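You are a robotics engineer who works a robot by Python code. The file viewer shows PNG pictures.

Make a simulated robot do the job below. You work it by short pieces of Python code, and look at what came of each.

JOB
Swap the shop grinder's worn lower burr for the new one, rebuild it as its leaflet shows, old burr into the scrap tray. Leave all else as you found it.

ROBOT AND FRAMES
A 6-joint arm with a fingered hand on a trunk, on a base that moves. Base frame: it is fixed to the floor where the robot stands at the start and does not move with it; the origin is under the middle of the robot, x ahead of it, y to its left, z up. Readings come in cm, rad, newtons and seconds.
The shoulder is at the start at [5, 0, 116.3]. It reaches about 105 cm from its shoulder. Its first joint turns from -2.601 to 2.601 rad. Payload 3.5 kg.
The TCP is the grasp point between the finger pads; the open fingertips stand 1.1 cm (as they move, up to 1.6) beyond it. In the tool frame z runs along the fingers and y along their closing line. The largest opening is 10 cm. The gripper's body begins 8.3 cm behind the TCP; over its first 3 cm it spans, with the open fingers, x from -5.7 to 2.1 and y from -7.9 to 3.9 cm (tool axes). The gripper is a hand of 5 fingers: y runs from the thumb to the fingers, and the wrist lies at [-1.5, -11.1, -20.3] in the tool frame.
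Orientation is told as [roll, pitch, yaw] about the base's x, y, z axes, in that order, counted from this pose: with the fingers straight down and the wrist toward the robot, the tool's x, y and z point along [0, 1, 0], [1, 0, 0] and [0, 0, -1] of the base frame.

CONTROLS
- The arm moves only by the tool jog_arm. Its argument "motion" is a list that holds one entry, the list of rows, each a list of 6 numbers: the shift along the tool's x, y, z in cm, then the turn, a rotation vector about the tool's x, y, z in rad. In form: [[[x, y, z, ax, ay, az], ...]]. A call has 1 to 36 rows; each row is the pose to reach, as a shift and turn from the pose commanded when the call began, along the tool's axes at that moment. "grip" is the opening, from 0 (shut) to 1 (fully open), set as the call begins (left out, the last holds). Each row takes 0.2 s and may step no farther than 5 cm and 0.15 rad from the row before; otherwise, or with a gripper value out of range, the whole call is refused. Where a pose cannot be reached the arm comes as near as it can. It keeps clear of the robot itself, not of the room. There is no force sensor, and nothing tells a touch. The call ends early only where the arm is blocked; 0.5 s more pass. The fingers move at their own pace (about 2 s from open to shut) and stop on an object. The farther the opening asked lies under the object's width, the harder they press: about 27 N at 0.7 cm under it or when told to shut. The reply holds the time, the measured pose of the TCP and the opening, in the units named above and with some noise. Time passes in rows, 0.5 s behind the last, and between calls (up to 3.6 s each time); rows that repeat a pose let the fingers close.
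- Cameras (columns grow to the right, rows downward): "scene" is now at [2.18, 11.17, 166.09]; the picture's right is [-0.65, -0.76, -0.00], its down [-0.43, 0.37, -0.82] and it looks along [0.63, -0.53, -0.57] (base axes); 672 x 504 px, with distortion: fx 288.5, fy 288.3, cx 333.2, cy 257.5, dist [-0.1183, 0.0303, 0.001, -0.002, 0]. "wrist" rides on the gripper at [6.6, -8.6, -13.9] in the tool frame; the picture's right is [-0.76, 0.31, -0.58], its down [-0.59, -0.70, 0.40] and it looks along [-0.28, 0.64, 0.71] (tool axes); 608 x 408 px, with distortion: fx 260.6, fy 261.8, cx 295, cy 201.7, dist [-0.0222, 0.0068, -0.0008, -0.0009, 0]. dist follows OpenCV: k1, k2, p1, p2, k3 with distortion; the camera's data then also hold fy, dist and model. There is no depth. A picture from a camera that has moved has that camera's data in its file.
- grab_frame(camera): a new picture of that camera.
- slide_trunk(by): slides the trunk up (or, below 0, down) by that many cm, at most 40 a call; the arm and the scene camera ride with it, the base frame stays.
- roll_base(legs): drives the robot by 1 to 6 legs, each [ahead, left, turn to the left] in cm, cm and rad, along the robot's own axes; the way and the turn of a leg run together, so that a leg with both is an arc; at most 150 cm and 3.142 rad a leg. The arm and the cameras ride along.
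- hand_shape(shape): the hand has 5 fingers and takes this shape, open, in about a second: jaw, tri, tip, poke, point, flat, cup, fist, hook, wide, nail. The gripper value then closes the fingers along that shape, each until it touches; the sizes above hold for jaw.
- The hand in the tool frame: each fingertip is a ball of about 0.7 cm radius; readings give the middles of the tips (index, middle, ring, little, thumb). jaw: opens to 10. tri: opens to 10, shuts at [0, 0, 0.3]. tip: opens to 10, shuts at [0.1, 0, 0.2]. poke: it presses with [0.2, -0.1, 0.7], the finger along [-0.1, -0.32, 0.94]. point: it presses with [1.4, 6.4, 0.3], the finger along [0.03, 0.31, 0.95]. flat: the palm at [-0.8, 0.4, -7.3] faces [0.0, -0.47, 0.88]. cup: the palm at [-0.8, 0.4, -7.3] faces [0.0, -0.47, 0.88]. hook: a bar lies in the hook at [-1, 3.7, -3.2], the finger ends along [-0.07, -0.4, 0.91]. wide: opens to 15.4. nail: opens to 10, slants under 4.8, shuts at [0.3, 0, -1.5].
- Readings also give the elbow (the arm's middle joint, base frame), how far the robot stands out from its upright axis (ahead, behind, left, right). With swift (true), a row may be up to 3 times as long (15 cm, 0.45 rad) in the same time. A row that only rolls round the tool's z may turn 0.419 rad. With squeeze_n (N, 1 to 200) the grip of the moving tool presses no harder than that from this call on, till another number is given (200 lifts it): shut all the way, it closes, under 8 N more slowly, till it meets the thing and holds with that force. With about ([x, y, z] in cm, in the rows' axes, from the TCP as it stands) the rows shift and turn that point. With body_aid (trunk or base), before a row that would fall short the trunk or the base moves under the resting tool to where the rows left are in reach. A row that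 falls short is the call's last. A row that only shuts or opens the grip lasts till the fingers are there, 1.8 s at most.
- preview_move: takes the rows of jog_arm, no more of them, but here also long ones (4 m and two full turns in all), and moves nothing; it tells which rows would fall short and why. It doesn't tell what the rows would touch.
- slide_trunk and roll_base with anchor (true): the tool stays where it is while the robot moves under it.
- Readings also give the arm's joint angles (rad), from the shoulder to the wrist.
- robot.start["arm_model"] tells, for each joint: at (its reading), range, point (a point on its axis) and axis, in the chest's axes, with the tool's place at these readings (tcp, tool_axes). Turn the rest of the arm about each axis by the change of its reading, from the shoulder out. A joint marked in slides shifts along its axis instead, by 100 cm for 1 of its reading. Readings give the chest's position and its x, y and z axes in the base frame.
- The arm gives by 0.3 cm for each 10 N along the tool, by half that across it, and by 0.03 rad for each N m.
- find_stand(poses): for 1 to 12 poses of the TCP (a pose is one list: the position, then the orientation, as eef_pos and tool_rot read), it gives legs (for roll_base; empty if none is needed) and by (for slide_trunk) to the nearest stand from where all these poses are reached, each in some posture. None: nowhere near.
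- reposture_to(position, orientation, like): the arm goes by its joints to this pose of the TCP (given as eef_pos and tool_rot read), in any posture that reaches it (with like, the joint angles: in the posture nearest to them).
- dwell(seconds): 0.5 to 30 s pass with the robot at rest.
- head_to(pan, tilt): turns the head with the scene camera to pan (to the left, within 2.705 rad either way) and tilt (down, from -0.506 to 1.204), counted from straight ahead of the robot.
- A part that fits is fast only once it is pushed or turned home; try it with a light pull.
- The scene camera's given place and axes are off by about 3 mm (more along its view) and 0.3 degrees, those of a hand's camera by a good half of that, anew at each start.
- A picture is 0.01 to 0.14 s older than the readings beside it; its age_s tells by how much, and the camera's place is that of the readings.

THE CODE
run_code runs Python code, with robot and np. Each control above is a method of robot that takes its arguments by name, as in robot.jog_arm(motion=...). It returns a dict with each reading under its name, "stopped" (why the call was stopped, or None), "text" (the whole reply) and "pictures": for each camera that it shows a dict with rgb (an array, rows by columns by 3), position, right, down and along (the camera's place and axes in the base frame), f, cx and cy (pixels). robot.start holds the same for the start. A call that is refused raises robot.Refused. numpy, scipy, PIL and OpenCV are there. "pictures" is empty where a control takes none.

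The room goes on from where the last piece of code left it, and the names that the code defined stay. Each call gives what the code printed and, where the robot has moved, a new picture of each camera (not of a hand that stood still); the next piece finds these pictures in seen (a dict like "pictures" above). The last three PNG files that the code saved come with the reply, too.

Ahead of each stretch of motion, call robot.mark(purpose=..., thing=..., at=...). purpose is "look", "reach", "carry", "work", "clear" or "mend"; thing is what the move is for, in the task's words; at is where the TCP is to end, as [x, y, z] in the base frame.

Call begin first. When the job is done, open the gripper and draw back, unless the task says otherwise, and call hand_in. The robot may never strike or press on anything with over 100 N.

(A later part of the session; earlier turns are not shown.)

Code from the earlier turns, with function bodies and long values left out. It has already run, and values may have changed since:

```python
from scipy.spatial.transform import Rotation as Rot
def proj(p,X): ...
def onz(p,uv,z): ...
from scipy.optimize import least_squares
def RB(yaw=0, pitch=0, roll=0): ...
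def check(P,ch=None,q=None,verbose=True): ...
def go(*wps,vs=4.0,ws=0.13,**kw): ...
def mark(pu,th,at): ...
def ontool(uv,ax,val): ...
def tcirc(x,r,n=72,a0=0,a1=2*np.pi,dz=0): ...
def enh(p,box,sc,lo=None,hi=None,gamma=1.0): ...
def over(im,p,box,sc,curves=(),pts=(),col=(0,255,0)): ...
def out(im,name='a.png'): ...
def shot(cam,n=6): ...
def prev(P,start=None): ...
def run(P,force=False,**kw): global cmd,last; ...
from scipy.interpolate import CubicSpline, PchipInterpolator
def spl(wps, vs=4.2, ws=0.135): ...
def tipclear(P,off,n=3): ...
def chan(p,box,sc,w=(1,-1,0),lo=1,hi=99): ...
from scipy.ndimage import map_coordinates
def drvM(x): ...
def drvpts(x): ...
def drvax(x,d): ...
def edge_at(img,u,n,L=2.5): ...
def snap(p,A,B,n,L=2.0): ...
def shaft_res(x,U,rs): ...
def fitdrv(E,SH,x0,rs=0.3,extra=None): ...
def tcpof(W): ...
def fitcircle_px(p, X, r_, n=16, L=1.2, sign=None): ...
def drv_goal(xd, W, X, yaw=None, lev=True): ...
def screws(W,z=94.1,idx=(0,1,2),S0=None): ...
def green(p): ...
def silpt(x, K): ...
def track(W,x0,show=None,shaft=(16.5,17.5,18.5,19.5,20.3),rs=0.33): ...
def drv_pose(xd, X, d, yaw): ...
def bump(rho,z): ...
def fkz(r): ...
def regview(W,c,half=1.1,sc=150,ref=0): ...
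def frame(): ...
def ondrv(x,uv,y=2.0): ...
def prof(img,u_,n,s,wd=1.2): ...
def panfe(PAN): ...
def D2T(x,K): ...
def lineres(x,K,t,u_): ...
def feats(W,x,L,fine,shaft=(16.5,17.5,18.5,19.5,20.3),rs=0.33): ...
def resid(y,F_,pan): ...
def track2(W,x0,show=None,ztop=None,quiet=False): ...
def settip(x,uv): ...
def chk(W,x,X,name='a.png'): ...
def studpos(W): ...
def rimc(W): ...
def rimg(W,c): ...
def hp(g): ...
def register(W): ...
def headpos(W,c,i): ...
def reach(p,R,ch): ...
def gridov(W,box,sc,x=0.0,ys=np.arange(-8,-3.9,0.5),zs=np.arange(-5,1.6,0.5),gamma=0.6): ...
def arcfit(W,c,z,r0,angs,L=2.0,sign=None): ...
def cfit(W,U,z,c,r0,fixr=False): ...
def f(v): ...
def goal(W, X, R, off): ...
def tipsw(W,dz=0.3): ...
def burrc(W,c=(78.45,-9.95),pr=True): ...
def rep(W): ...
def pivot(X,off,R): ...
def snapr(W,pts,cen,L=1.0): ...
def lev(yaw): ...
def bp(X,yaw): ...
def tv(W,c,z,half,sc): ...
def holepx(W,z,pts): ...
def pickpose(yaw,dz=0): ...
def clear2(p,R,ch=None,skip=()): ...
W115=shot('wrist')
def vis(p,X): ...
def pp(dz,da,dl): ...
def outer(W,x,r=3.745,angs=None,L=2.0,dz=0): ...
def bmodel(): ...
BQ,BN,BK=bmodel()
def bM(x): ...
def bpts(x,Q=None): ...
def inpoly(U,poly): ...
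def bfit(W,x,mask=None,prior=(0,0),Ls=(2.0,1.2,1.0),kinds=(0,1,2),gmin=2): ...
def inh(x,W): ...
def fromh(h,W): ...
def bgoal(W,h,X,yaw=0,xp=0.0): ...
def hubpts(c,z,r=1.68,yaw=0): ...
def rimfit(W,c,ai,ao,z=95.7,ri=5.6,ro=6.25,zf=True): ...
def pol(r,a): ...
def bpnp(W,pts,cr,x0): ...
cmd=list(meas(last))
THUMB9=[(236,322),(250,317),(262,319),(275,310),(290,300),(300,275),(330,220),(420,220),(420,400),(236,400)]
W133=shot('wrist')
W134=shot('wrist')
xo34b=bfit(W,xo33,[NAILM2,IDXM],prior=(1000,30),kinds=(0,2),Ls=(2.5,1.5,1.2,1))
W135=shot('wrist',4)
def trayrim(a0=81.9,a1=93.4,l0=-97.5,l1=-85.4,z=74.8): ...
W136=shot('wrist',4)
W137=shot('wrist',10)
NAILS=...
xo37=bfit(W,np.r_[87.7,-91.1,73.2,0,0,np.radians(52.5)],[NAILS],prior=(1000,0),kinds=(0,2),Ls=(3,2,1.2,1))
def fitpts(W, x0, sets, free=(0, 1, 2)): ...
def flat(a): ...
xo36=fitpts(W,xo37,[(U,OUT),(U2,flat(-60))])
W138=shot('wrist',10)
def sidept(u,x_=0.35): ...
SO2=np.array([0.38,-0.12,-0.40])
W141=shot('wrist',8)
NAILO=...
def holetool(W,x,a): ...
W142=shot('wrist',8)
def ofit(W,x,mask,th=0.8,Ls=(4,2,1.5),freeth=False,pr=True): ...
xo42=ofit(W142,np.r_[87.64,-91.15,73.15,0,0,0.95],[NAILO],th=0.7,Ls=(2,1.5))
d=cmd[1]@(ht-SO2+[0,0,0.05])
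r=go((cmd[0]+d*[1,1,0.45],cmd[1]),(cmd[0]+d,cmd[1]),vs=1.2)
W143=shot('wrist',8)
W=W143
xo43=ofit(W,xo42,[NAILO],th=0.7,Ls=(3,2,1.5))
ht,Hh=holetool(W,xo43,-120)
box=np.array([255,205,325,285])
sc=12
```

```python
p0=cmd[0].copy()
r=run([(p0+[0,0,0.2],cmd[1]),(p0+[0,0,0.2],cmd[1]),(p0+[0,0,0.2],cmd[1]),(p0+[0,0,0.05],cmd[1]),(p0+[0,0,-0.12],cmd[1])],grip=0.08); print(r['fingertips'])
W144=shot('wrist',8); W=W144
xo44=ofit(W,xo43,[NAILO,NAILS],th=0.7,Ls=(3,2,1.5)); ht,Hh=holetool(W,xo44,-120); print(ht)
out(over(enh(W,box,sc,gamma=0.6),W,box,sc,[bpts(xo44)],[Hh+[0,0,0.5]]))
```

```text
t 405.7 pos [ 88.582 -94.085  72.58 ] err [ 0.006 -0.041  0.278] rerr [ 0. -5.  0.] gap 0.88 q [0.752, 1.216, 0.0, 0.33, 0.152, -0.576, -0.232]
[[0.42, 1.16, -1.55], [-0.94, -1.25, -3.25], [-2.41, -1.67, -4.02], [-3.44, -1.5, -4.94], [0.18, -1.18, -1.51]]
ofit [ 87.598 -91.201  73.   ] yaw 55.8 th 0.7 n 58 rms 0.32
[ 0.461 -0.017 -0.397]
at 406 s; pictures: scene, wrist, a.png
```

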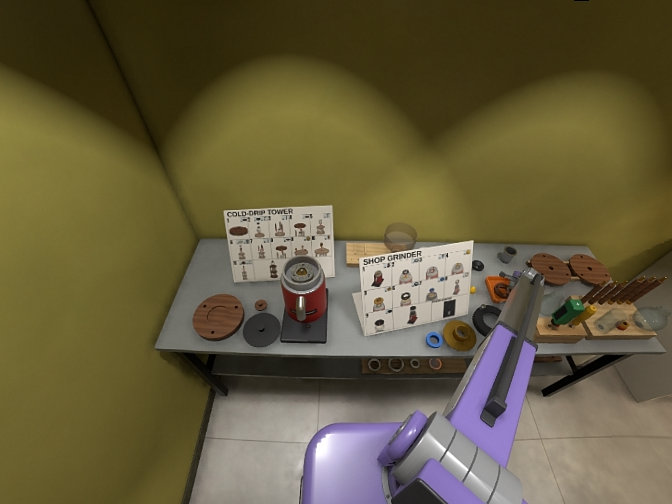

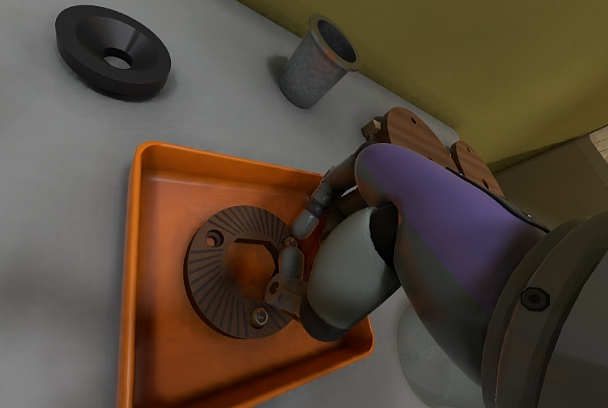

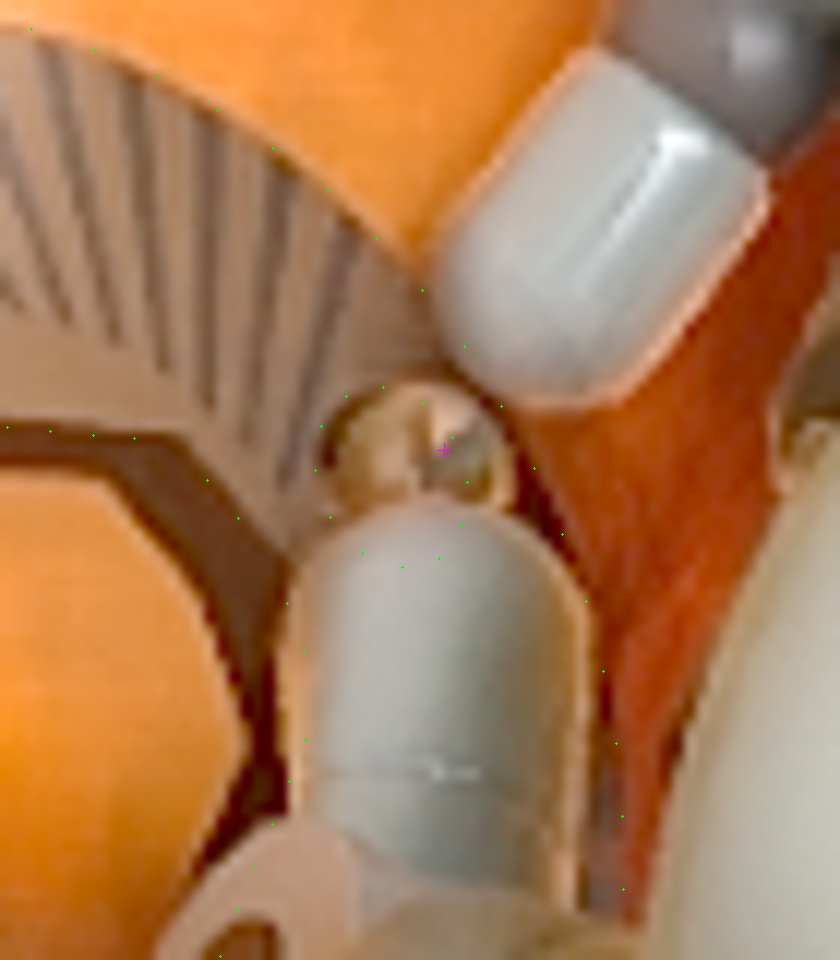

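```python
r=run([(cmd[0]+cmd[1]@[0.06,0,0],cmd[1])]*4,grip=0,squeeze_n=5); print(r['fingertips'])
W145=shot('wrist',8); W=W145
xo45=ofit(W,xo44,[NAILO,NAILS],th=0.7,Ls=(3,2,1.5)); ht45,Hh=holetool(W,xo45,-120); print(ht45)
out(over(enh(W,box,sc,gamma=0.6),W,box,sc,[bpts(xo45)],[Hh+[0,0,0.5]]))
```

```text
t 407.1 pos [ 88.572 -93.983  72.61 ] err [-0.037  0.011  0.308] rerr [ 0. -5.  0.] gap 0.28 q [0.752, 1.216, 0.0, 0.33, 0.15, -0.576, -0.23]
[[0.43, 0.82, -1.7], [-0.76, -1.53, -4.1], [-2.33, -1.81, -4.82], [-3.1, -1.84, -5.8], [0.26, -0.95, -1.6]]
ofit [ 87.685 -91.131  73.112] yaw 55.1 th 0.7 n 61 rms 0.28
[ 0.366 -0.061 -0.376]
at 407 s; pictures: scene, wrist, a.png
```

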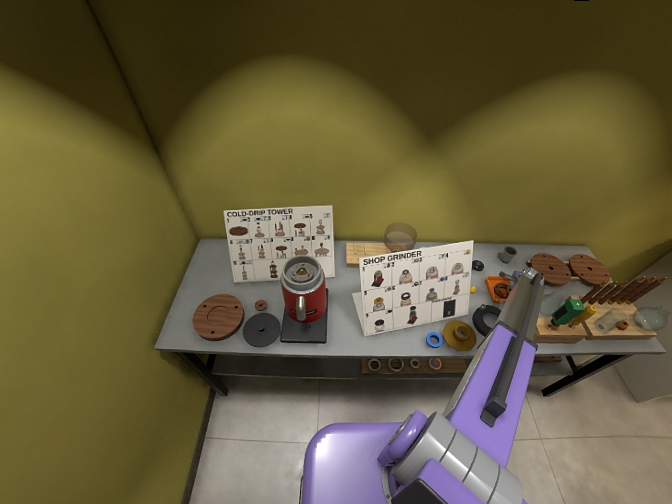

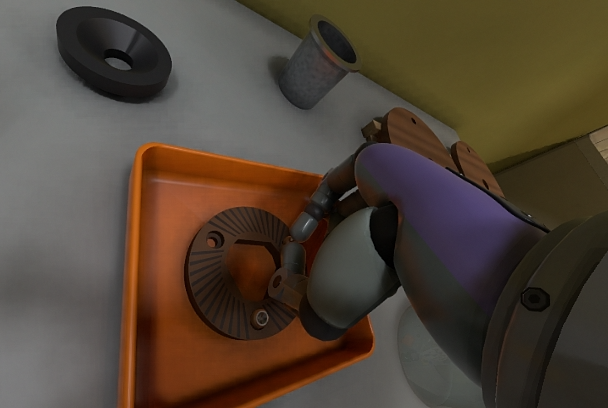

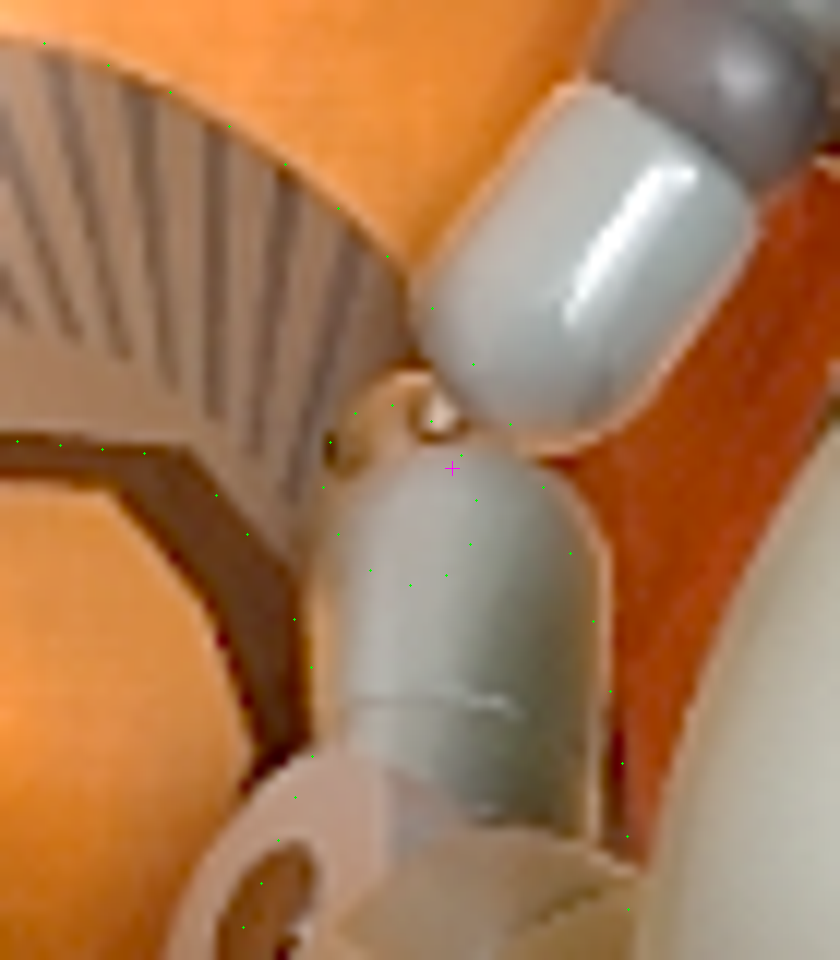

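```python
p0=cmd[0].copy()
mark('carry','burr screw',p0+[0,0,2.4])
r=run([(p0+[0,0,z],cmd[1]) for z in (0.8,1.6,2.4)],squeeze_n=3); print(r['fingertips'])
W146=shot('wrist',8); W=W146
out(np.hstack([enh(w_,np.array([268,215,315,280]),14,gamma=0.6) for w_ in (W145,W146)]))
```

```text
t 408.2 pos [ 88.648 -94.096  74.79 ] err [ 0.038 -0.102  0.088] rerr [ 1. -3.  0.] gap 0.01 q [0.752, 1.243, 0.0, 0.321, 0.143, -0.602, -0.222]
[[0.53, 0.55, -1.67], [-0.76, -1.48, -4.25], [-2.37, -1.8, -4.93], [-3.23, -1.67, -5.77], [0.23, -0.88, -1.62]]
at 408 s; pictures: scene, wrist, a.png
```

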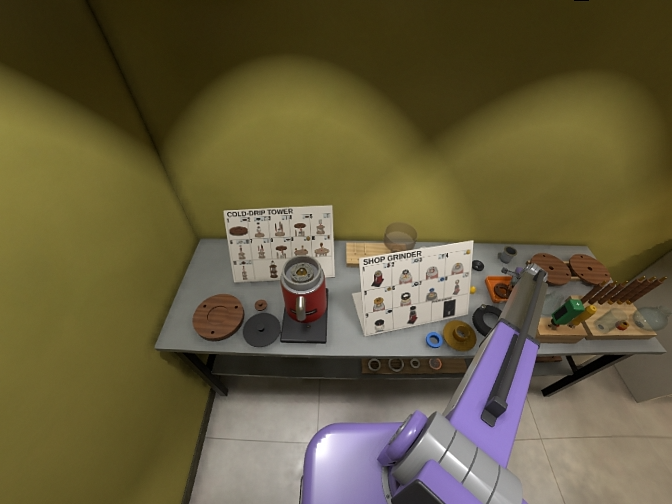

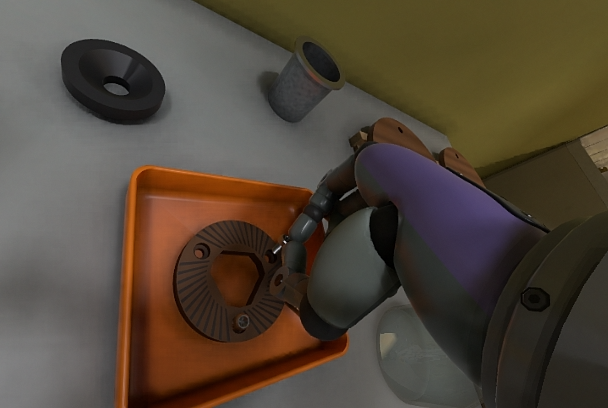

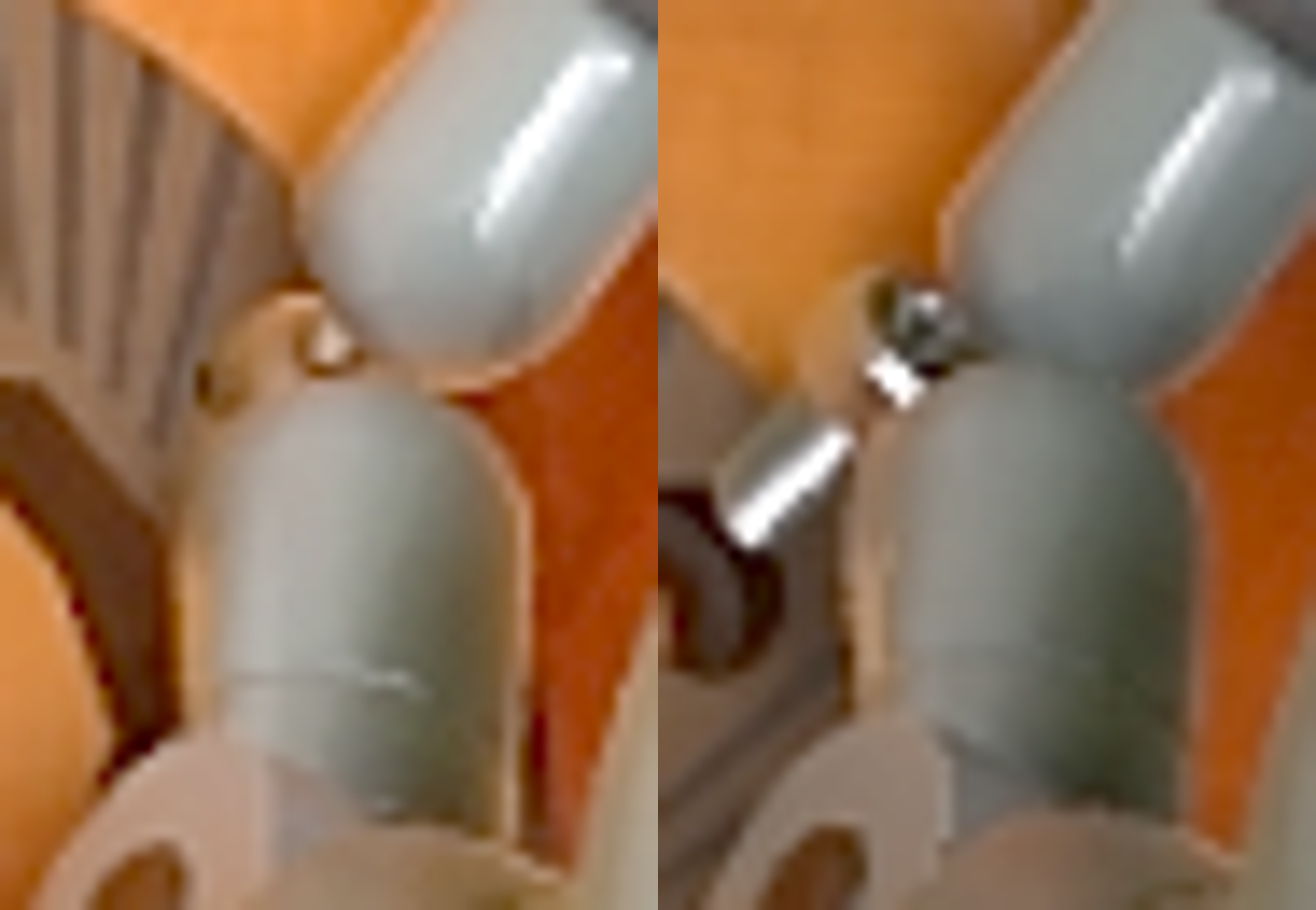

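```python
W146=shot('wrist',24); W=W146
box=np.array([262,226,302,266]); sc=26
out(enh(W,box,sc,gamma=0.5))
xo46=ofit(W,xo45,[NAILO,NAILS,[(262,262),(285,228),(300,240),(290,270)]],th=0.7,Ls=(3,2,1.5)); print(holetool(W,xo46,-120),holetool(W,xo46,0))
for u in [(282.3,242.0),(286.6,237.7),(273,250.9)]: print(u,[ontool(u,1,y).round(2) for y in (0.0,-0.17,-0.4)])
```

```text
ofit [ 87.523 -91.085  73.112] yaw 54.4 th 0.7 n 75 rms 0.24
(array([ 0.319, -0.159,  1.835]), array([ 88.683, -93.644,  73.112])) (array([ 4.583, -2.505,  1.846]), array([ 89.16 , -88.801,  73.112]))
(282.3, 242.0) [array([ 0.78,  0.  , -0.26]), array([ 0.89, -0.17, -0.52]), array([ 1.04, -0.4 , -0.88])]
(286.6, 237.7) [array([ 0.91,  0.  , -0.94]), array([ 1.02, -0.17, -1.19]), array([ 1.16, -0.4 , -1.53])]
(273, 250.9) [array([0.49, 0.  , 1.33]), array([ 0.6 , -0.17,  1.04]), array([ 0.76, -0.4 ,  0.64])]
at 408 s; pictures: a.png
```

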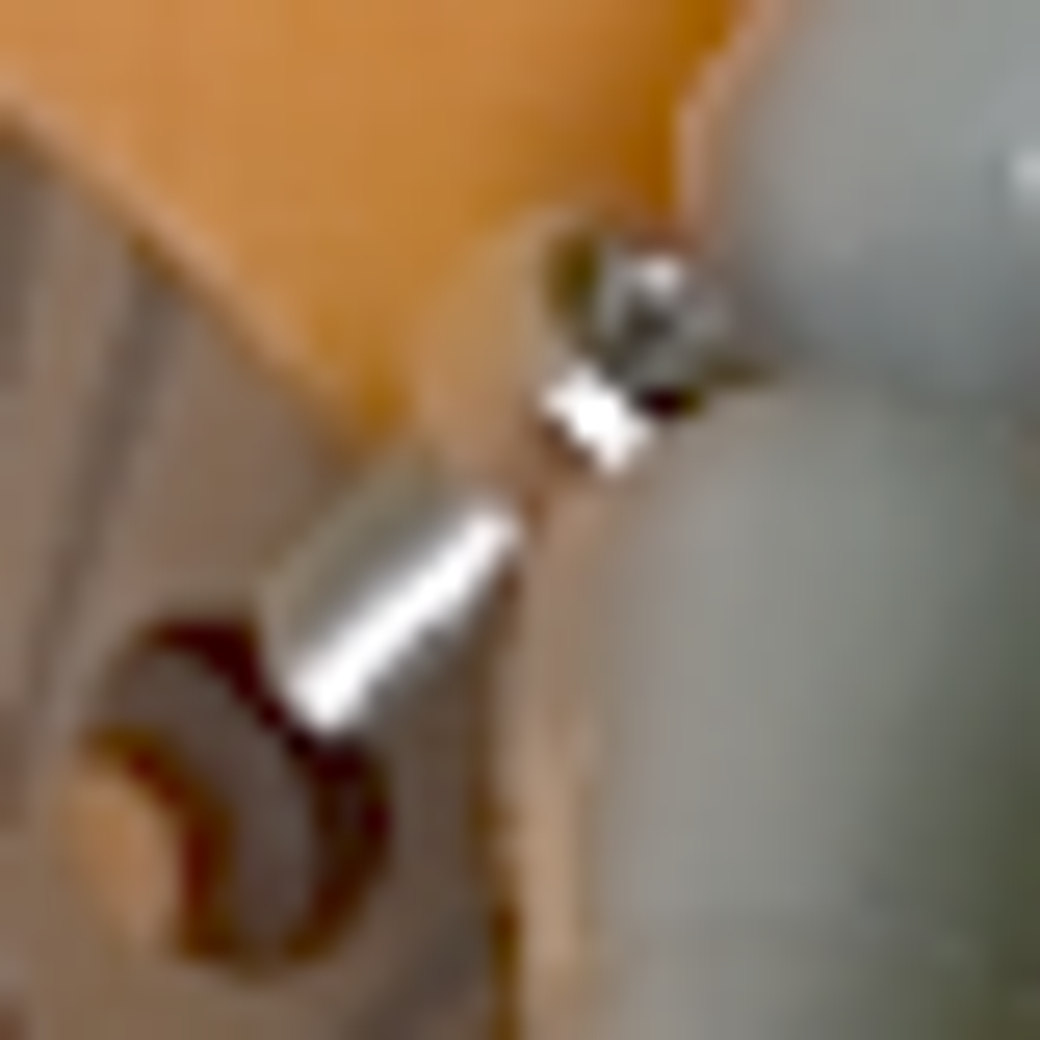

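```python
TP=np.array([0.80,-0.5,0.35]); Hh=holetool(W146,xo46,-120)[1]
Rn=RB(-0.6,-0.12)
g,Rg=goal(W146,Hh+[0,0,-0.2],Rn,TP); print(g-cmd[0])
P=[(g+[0,0,0.75],Rg),(g+[0,0,0.2],Rg),(g,Rg)]
mark('mend','burr screw',g)
r=run(P,squeeze_n=1.5); print(r['fingertips'])
W147=shot('wrist',16); W=W147
box=np.array([262,226,302,266]); sc=26
xo47=ofit(W,xo46,[NAILO,NAILS,[(262,262),(285,228),(300,240),(290,270)]],th=0.7,Ls=(3,2,1.5)); ht,Hh=holetool(W,xo47,-120); print(ht)
out(over(enh(W,box,sc,gamma=0.5),W,box,sc,[bpts(xo47),tcirc(np.r_[Hh-[0,0,0.35],0,0],0.275,24)],[]))
```

```text
[-0.027 -0.56  -1.627]
t 409.3 pos [ 88.658 -94.448  73.13 ] err [0.076 0.107 0.055] rerr [ 2.  5. -0.] gap 0.0 q [0.757, 1.199, 0.0, 0.314, 0.216, -0.45, -0.298]
[[0.53, 0.55, -1.67], [-0.78, -1.42, -3.83], [-2.26, -1.73, -4.55], [-3.33, -1.67, -5.31], [0.18, -0.71, -1.52]]
ofit [ 87.489 -91.079  73.101] yaw 54.1 th 0.7 n 78 rms 0.25
[ 0.653 -0.472  0.137]
at 409 s; pictures: scene, wrist, a.png
```

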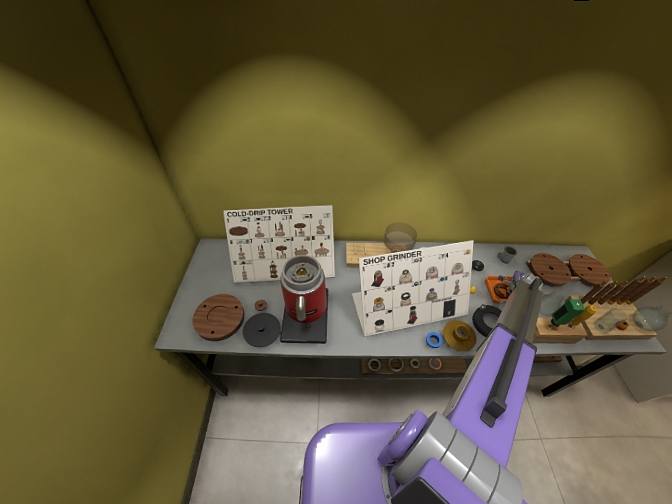

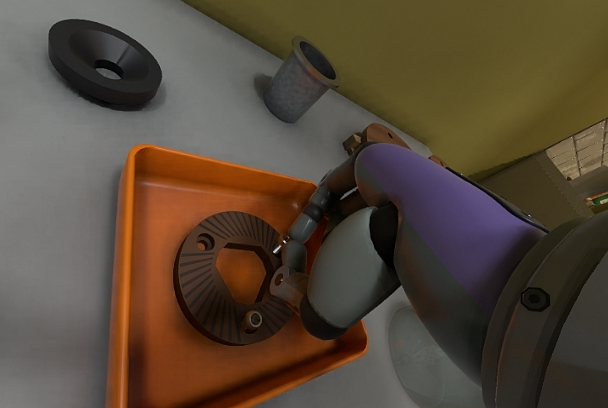

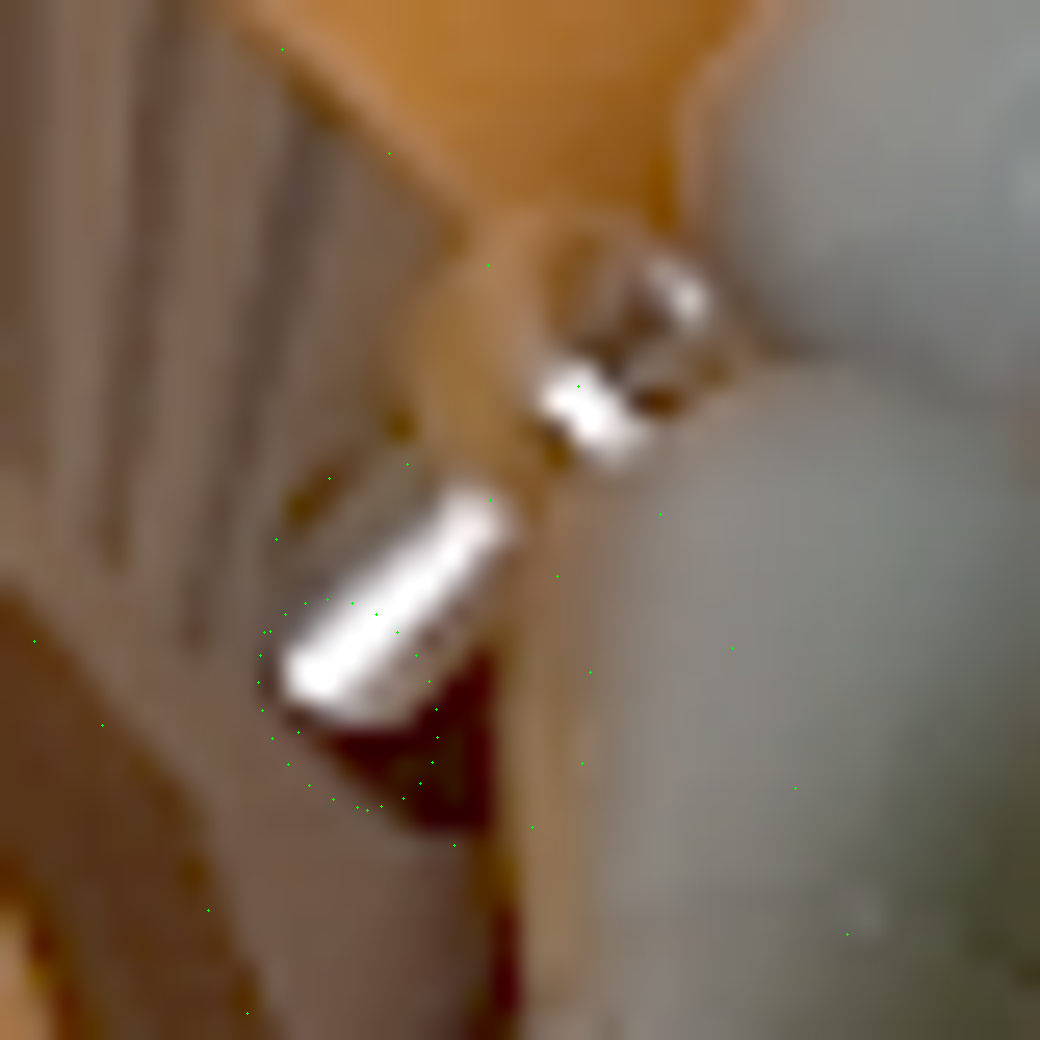

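```python
d=cmd[1]@np.array([-0.13,0.0,0]); r=run([(cmd[0]+d,cmd[1])]); W148a=shot('wrist',16)
r=robot.dwell(seconds=6); last=r; print(r['t'],r['fingertips'],r['finger_gap'])
W148=shot('wrist',16)
out(np.hstack([enh(w_,np.array([266,228,298,262]),18,lo=10,hi=200,gamma=0.5) for w_ in (W147,W148a,W148)]))
```

```text
t 409.8 pos [ 88.499 -94.579  73.17 ] err [-0.01   0.083  0.094] rerr [ 3.  5. -1.] gap 0.0 q [0.761, 1.197, 0.0, 0.314, 0.222, -0.45, -0.304]
415.8 [[0.53, 0.55, -1.67], [-0.89, -1.37, -3.66], [-2.32, -1.77, -4.54], [-3.25, -1.59, -5.29], [0.18, -0.71, -1.52]] 0.0
at 416 s; pictures: scene, wrist, a.png
```

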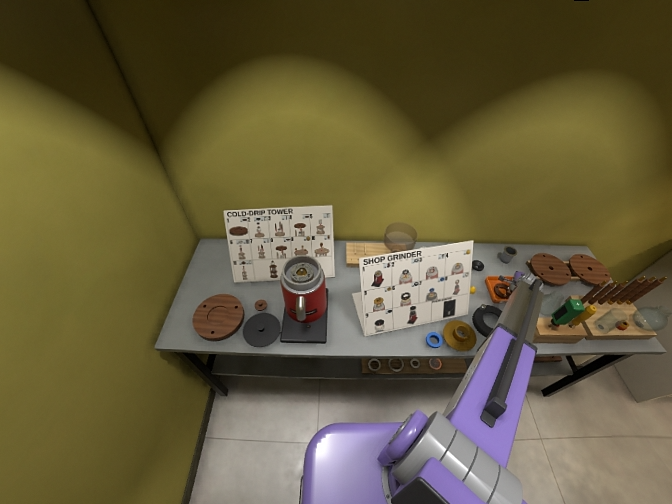

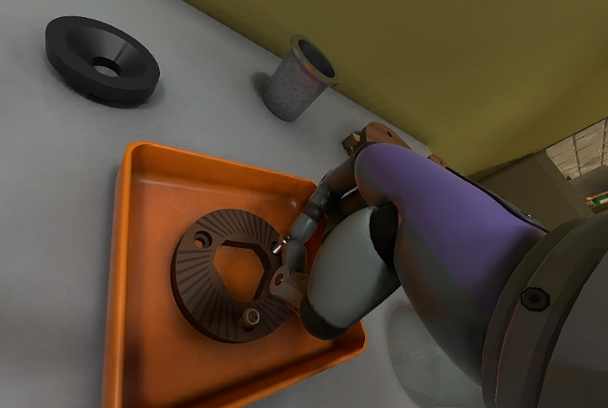

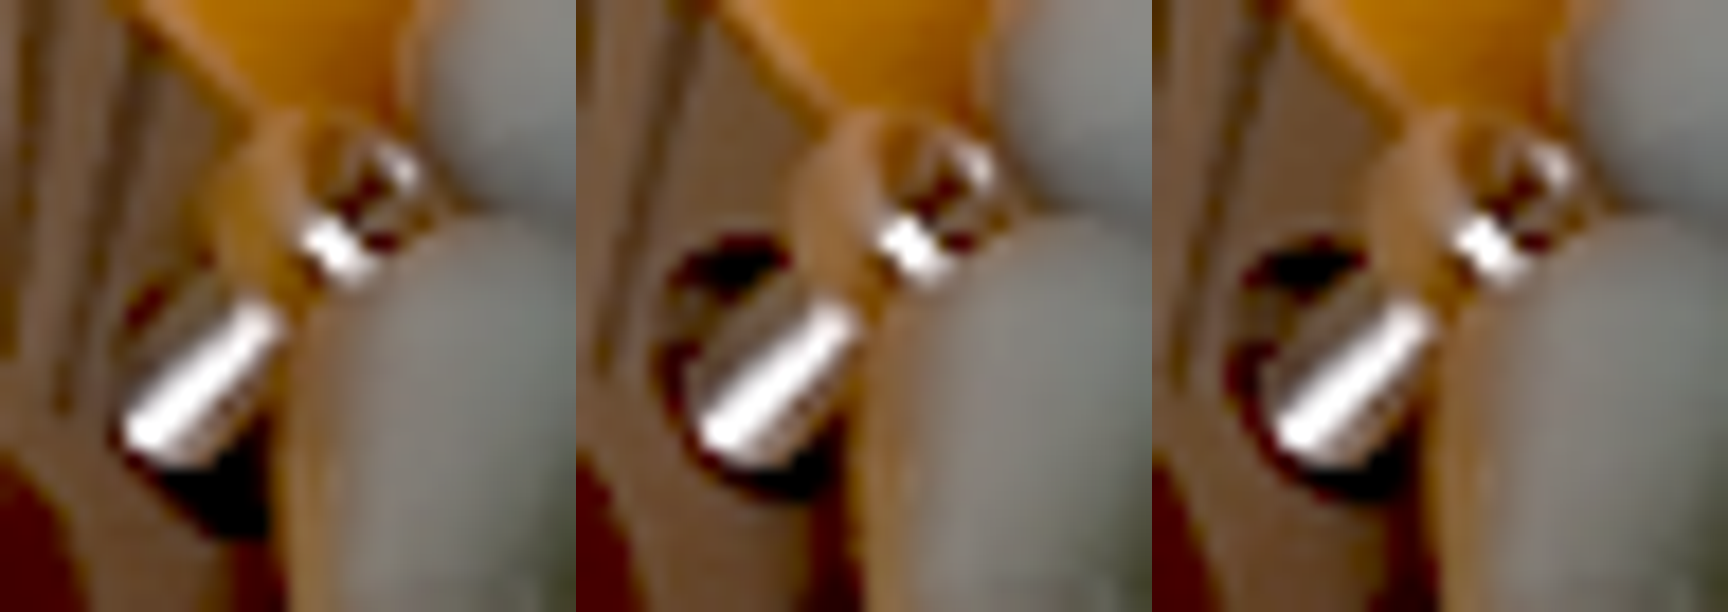

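```python
def smooth(wps,vmax=3.0,acc=0.5,wmax=0.08,v0=0.3,v1=0.3):
    from scipy.spatial.transform import Slerp
    Ps=[cmd[0]]+[np.array(w[0],float) for w in wps]; Rs=[cmd[1]]+[w[1] for w in wps]
    s=[0]
    for i in range(1,len(Ps)): s.append(s[-1]+max(np.linalg.norm(Ps[i]-Ps[i-1]),1e-3))
    cs=PchipInterpolator(s,np.array(Ps)); sl=Slerp(s,Rot.from_matrix(np.array(Rs)))
    T=np.linspace(0,s[-1],3000); X=cs(T); RR=sl(np.clip(T,0,s[-1]))
    ds=np.maximum(np.linalg.norm(np.diff(X,axis=0),axis=1),(RR[1:]*RR[:-1].inv()).magnitude()*vmax/wmax); S_=np.r_[0,np.cumsum(ds)]; Sm=(S_[1:]+S_[:-1])/2
    v=np.minimum(vmax,np.minimum(np.sqrt(v0**2+2*acc*Sm),np.sqrt(v1**2+2*acc*(S_[-1]-Sm)))); c=np.r_[0,np.cumsum(ds/v)]
    n=int(np.ceil(c[-1])); Ti=np.clip(np.interp(np.arange(1,n+1)/n*c[-1],c,T),0,s[-1])
    return [(cs(t),sl(t).as_matrix()) for t in Ti]
p0=cmd[0].copy(); R0_=cmd[1].copy()
P=smooth([(p0+[0,0,1.5],R0_),(p0+[0,0.3,6],R0_),((88.5,-91,90),RB(-0.62,-0.12)),((88.5,-84,100),RB(-0.66,-0.12))],vmax=3.0,acc=0.45)
print(len(P),np.linalg.norm(np.diff([p for p,R in P],axis=0),axis=1).round(1)); check(P)
mark('carry','burr screw',[77.05,-12.35,94])
r=run(P); print(r['fingertips'])
W149=shot('wrist',12)
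out(np.hstack([enh(w_,np.array([266,228,298,262]),18,lo=10,hi=200,gamma=0.5) for w_ in (W148,W149)]))
```

```text
16 [0.9 1.3 1.7 2.1 2.6 2.9 2.9 2.9 2.9 2.6 2.1 1.7 1.3 0.9 0.5]
15 / 16 [ 88.5 -84.  100. ] q [ 0.634  1.538  0.     0.191 -0.044 -0.772  0.065]  []
t 420.0 pos [ 88.55 -84.05  99.94] err [ 0.05 -0.05 -0.06] rerr [-2.  3. -0.] gap 0.0 q [0.632, 1.539, 0.0, 0.192, -0.052, -0.775, 0.072]
[[0.53, 0.55, -1.67], [-0.89, -1.37, -3.66], [-2.32, -1.77, -4.54], [-3.25, -1.59, -5.29], [0.18, -0.71, -1.52]]
at 420 s; pictures: scene, wrist, a.png
```

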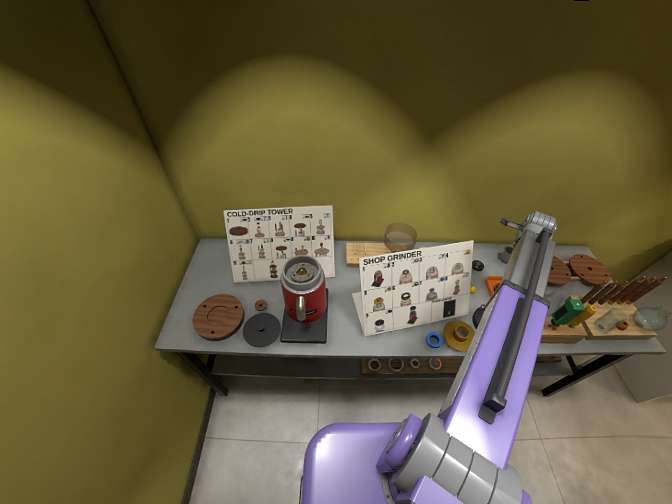

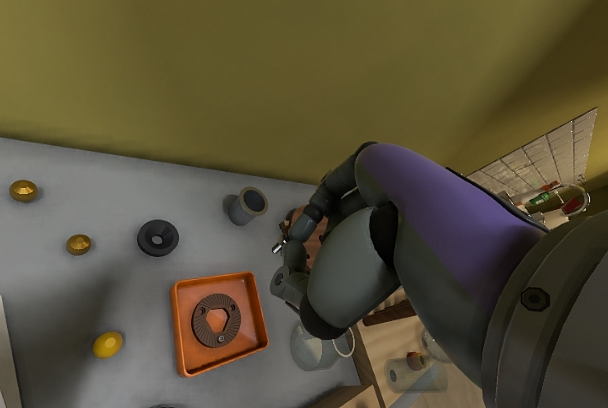

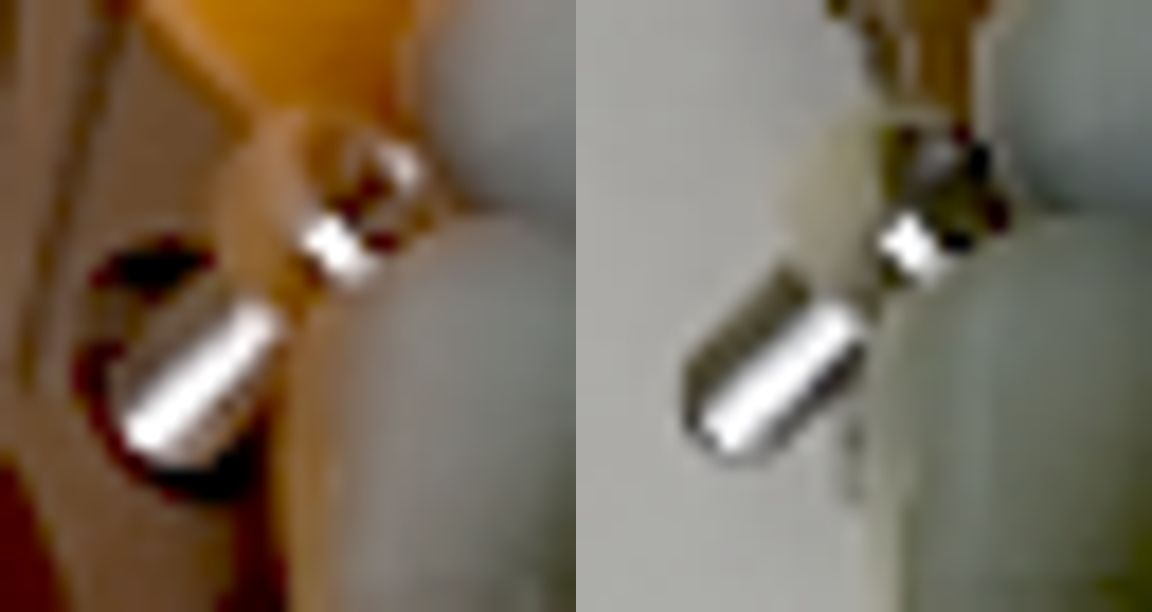

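```python
GB=np.array([78.44,-9.94,94.36]); RI=RB(-1.13,-0.17)
Hh=GB+pol(2.81,-120); g=Hh+[0,0,2.6]-RI@TP
P=smooth([((88.5,-76,103.5),RB(-0.72,-0.12)),((87,-55,104.5),RB(-0.85,-0.13)),((83.5,-32,104),RB(-1.02,-0.15)),((78,-16,101),RB(-1.12,-0.17)),(g,RI)],vmax=3.3,acc=0.45)
print(len(P),sorted(clear2(p,R)[0] for p,R in P)[:4]); check(P+[(g-[0,0,3.2],RI)]); print(prev(P+[(g-[0,0,3.2],RI)])[0])
```

```text
29 [(-0.1, 'grinder', 'thumb'), (0.1, 'grinder', 'thumb'), (0.1, 'grinder', 'thumb'), (1.1, 'grinder', 'thumb')]
29 / 30 [ 76.496 -13.107  94.19 ] q [-0.655  1.427  0.     0.126 -0.79  -1.639  1.838]  []
True
at 420 s; pictures: scene, wrist
```

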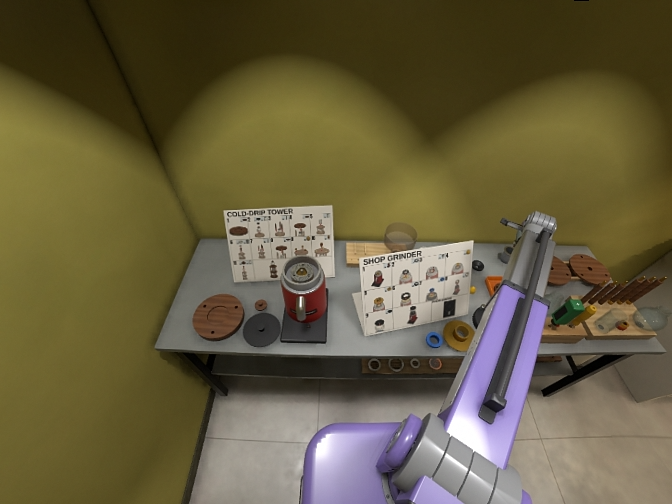

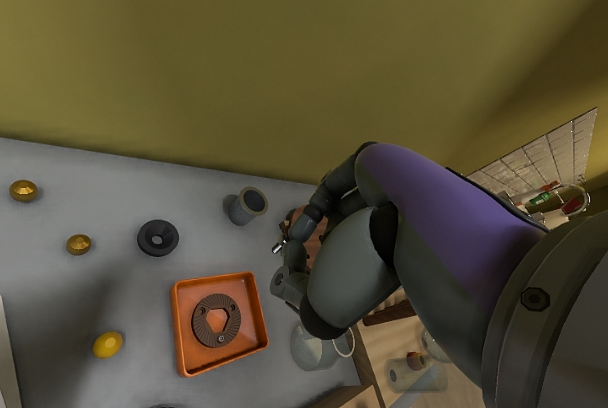

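```python
r=run(P); print(r['fingertips'])
W150=shot('wrist',12); W=W150
SCRM=[(268,247),(270,256),(278,256),(290,245),(292,232),(283,230)]
box=np.array([170,160,340,360]); sc=6
xb50=bfit(W,np.r_[GB,0,0,0],[NAILS,SCRM],prior=(1000,0),Ls=(3,2,1.2,1.0))
out(over(enh(W,box,sc,gamma=0.7),W,box,sc,[bpts(xb50)]),'b.png')
out(np.hstack([enh(w_,np.array([266,228,298,262]),18,lo=10,hi=200,gamma=0.5) for w_ in (W149,W150)]))
```

```text
t 426.9 pos [ 76.37  -13.077  97.48 ] err [-0.127  0.03   0.09 ] rerr [-3.  1.  1.] gap 0.0 q [-0.653, 1.482, 0.0, 0.122, -0.796, -1.677, 1.796]
[[0.53, 0.55, -1.67], [-0.89, -1.37, -3.66], [-2.37, -1.82, -4.43], [-3.32, -1.63, -5.14], [0.18, -0.71, -1.52]]
bfit [78.438 -9.991 94.455] tilt [-0. -0.] yaw -0.4 n 122 rms 0.4
at 427 s; pictures: scene, wrist, b.png, a.png
```

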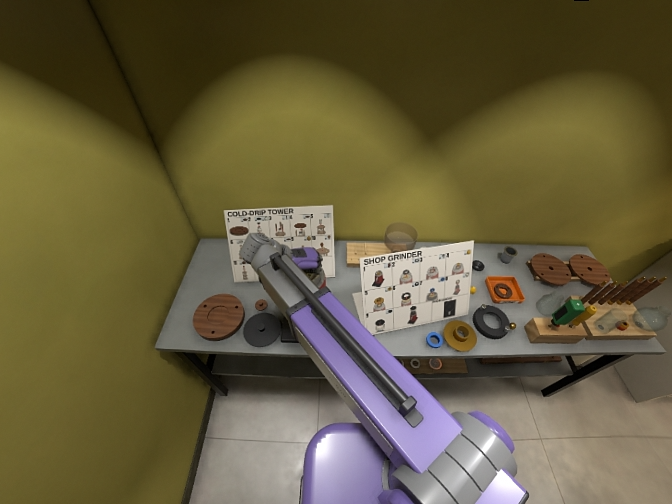

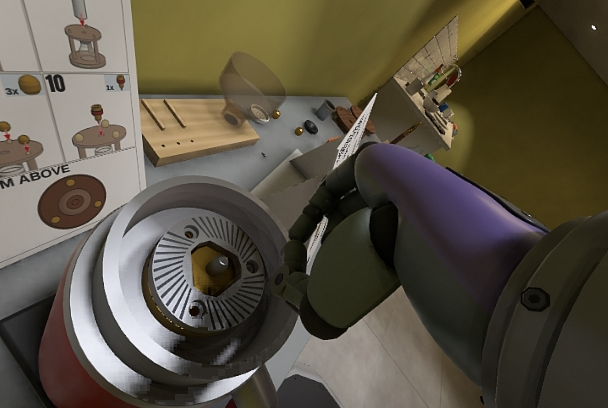

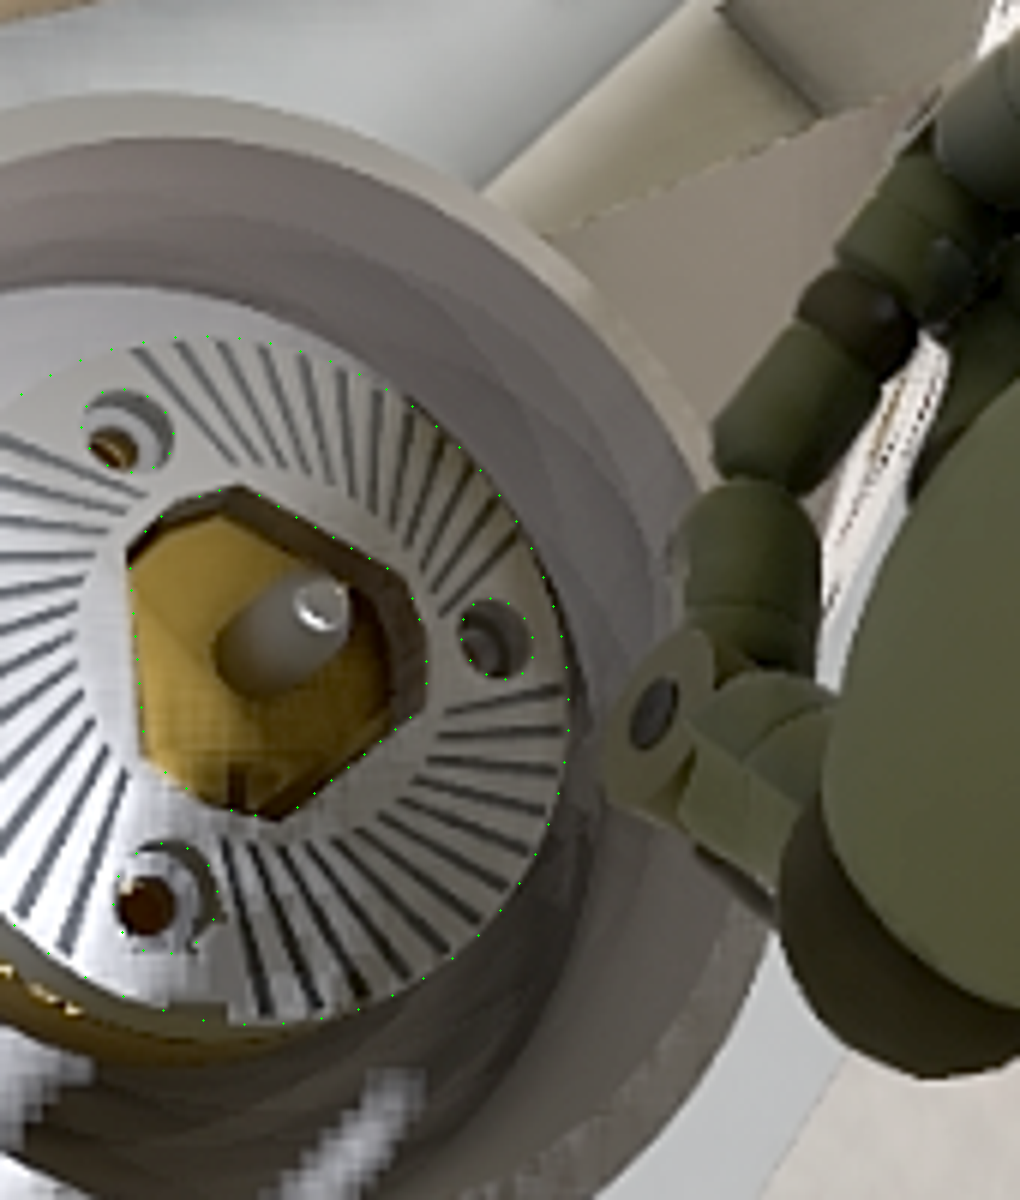

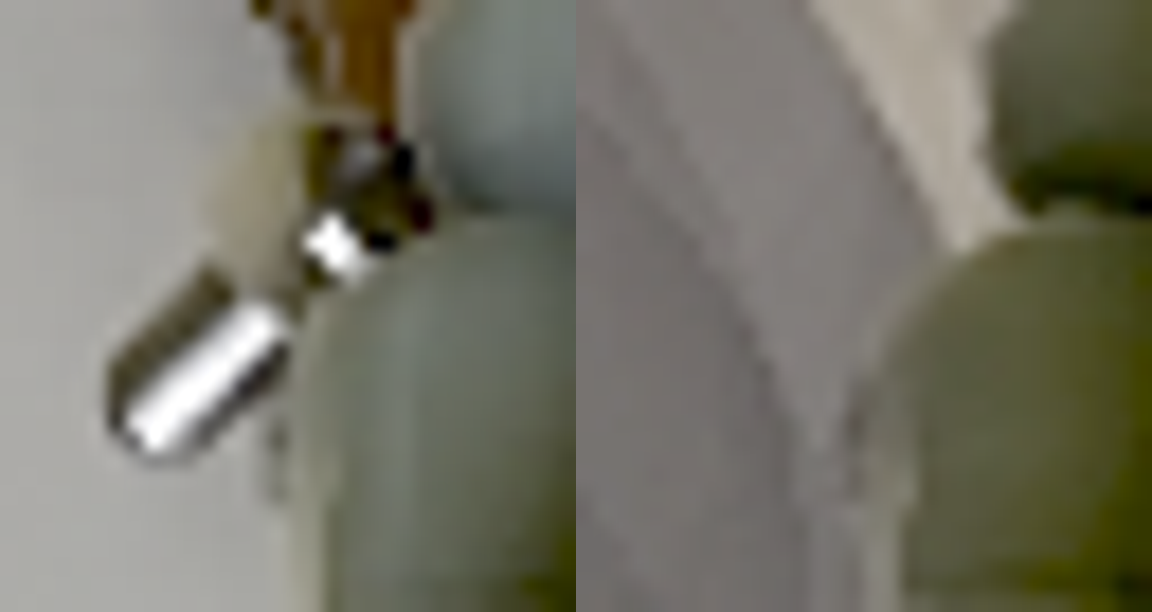

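```python
W150=shot('wrist',20); S150=shot('scene',20); W=W150
out(enh(W,np.array([235,130,305,185]),16,gamma=0.7))
out(enh(W,np.array([130,70,400,230]),4.5,gamma=0.7),'b.png')
out(enh(S150,np.array([330,225,540,365]),6,gamma=0.8),'c.png')
print(onz(W,(263,154),72.4), proj(S150,onz(W,(263,154),72.4)))
```

```text
[ 96.06  -52.311  72.4  ] [409.459 273.269]
at 427 s; pictures: a.png, b.png, c.png
```

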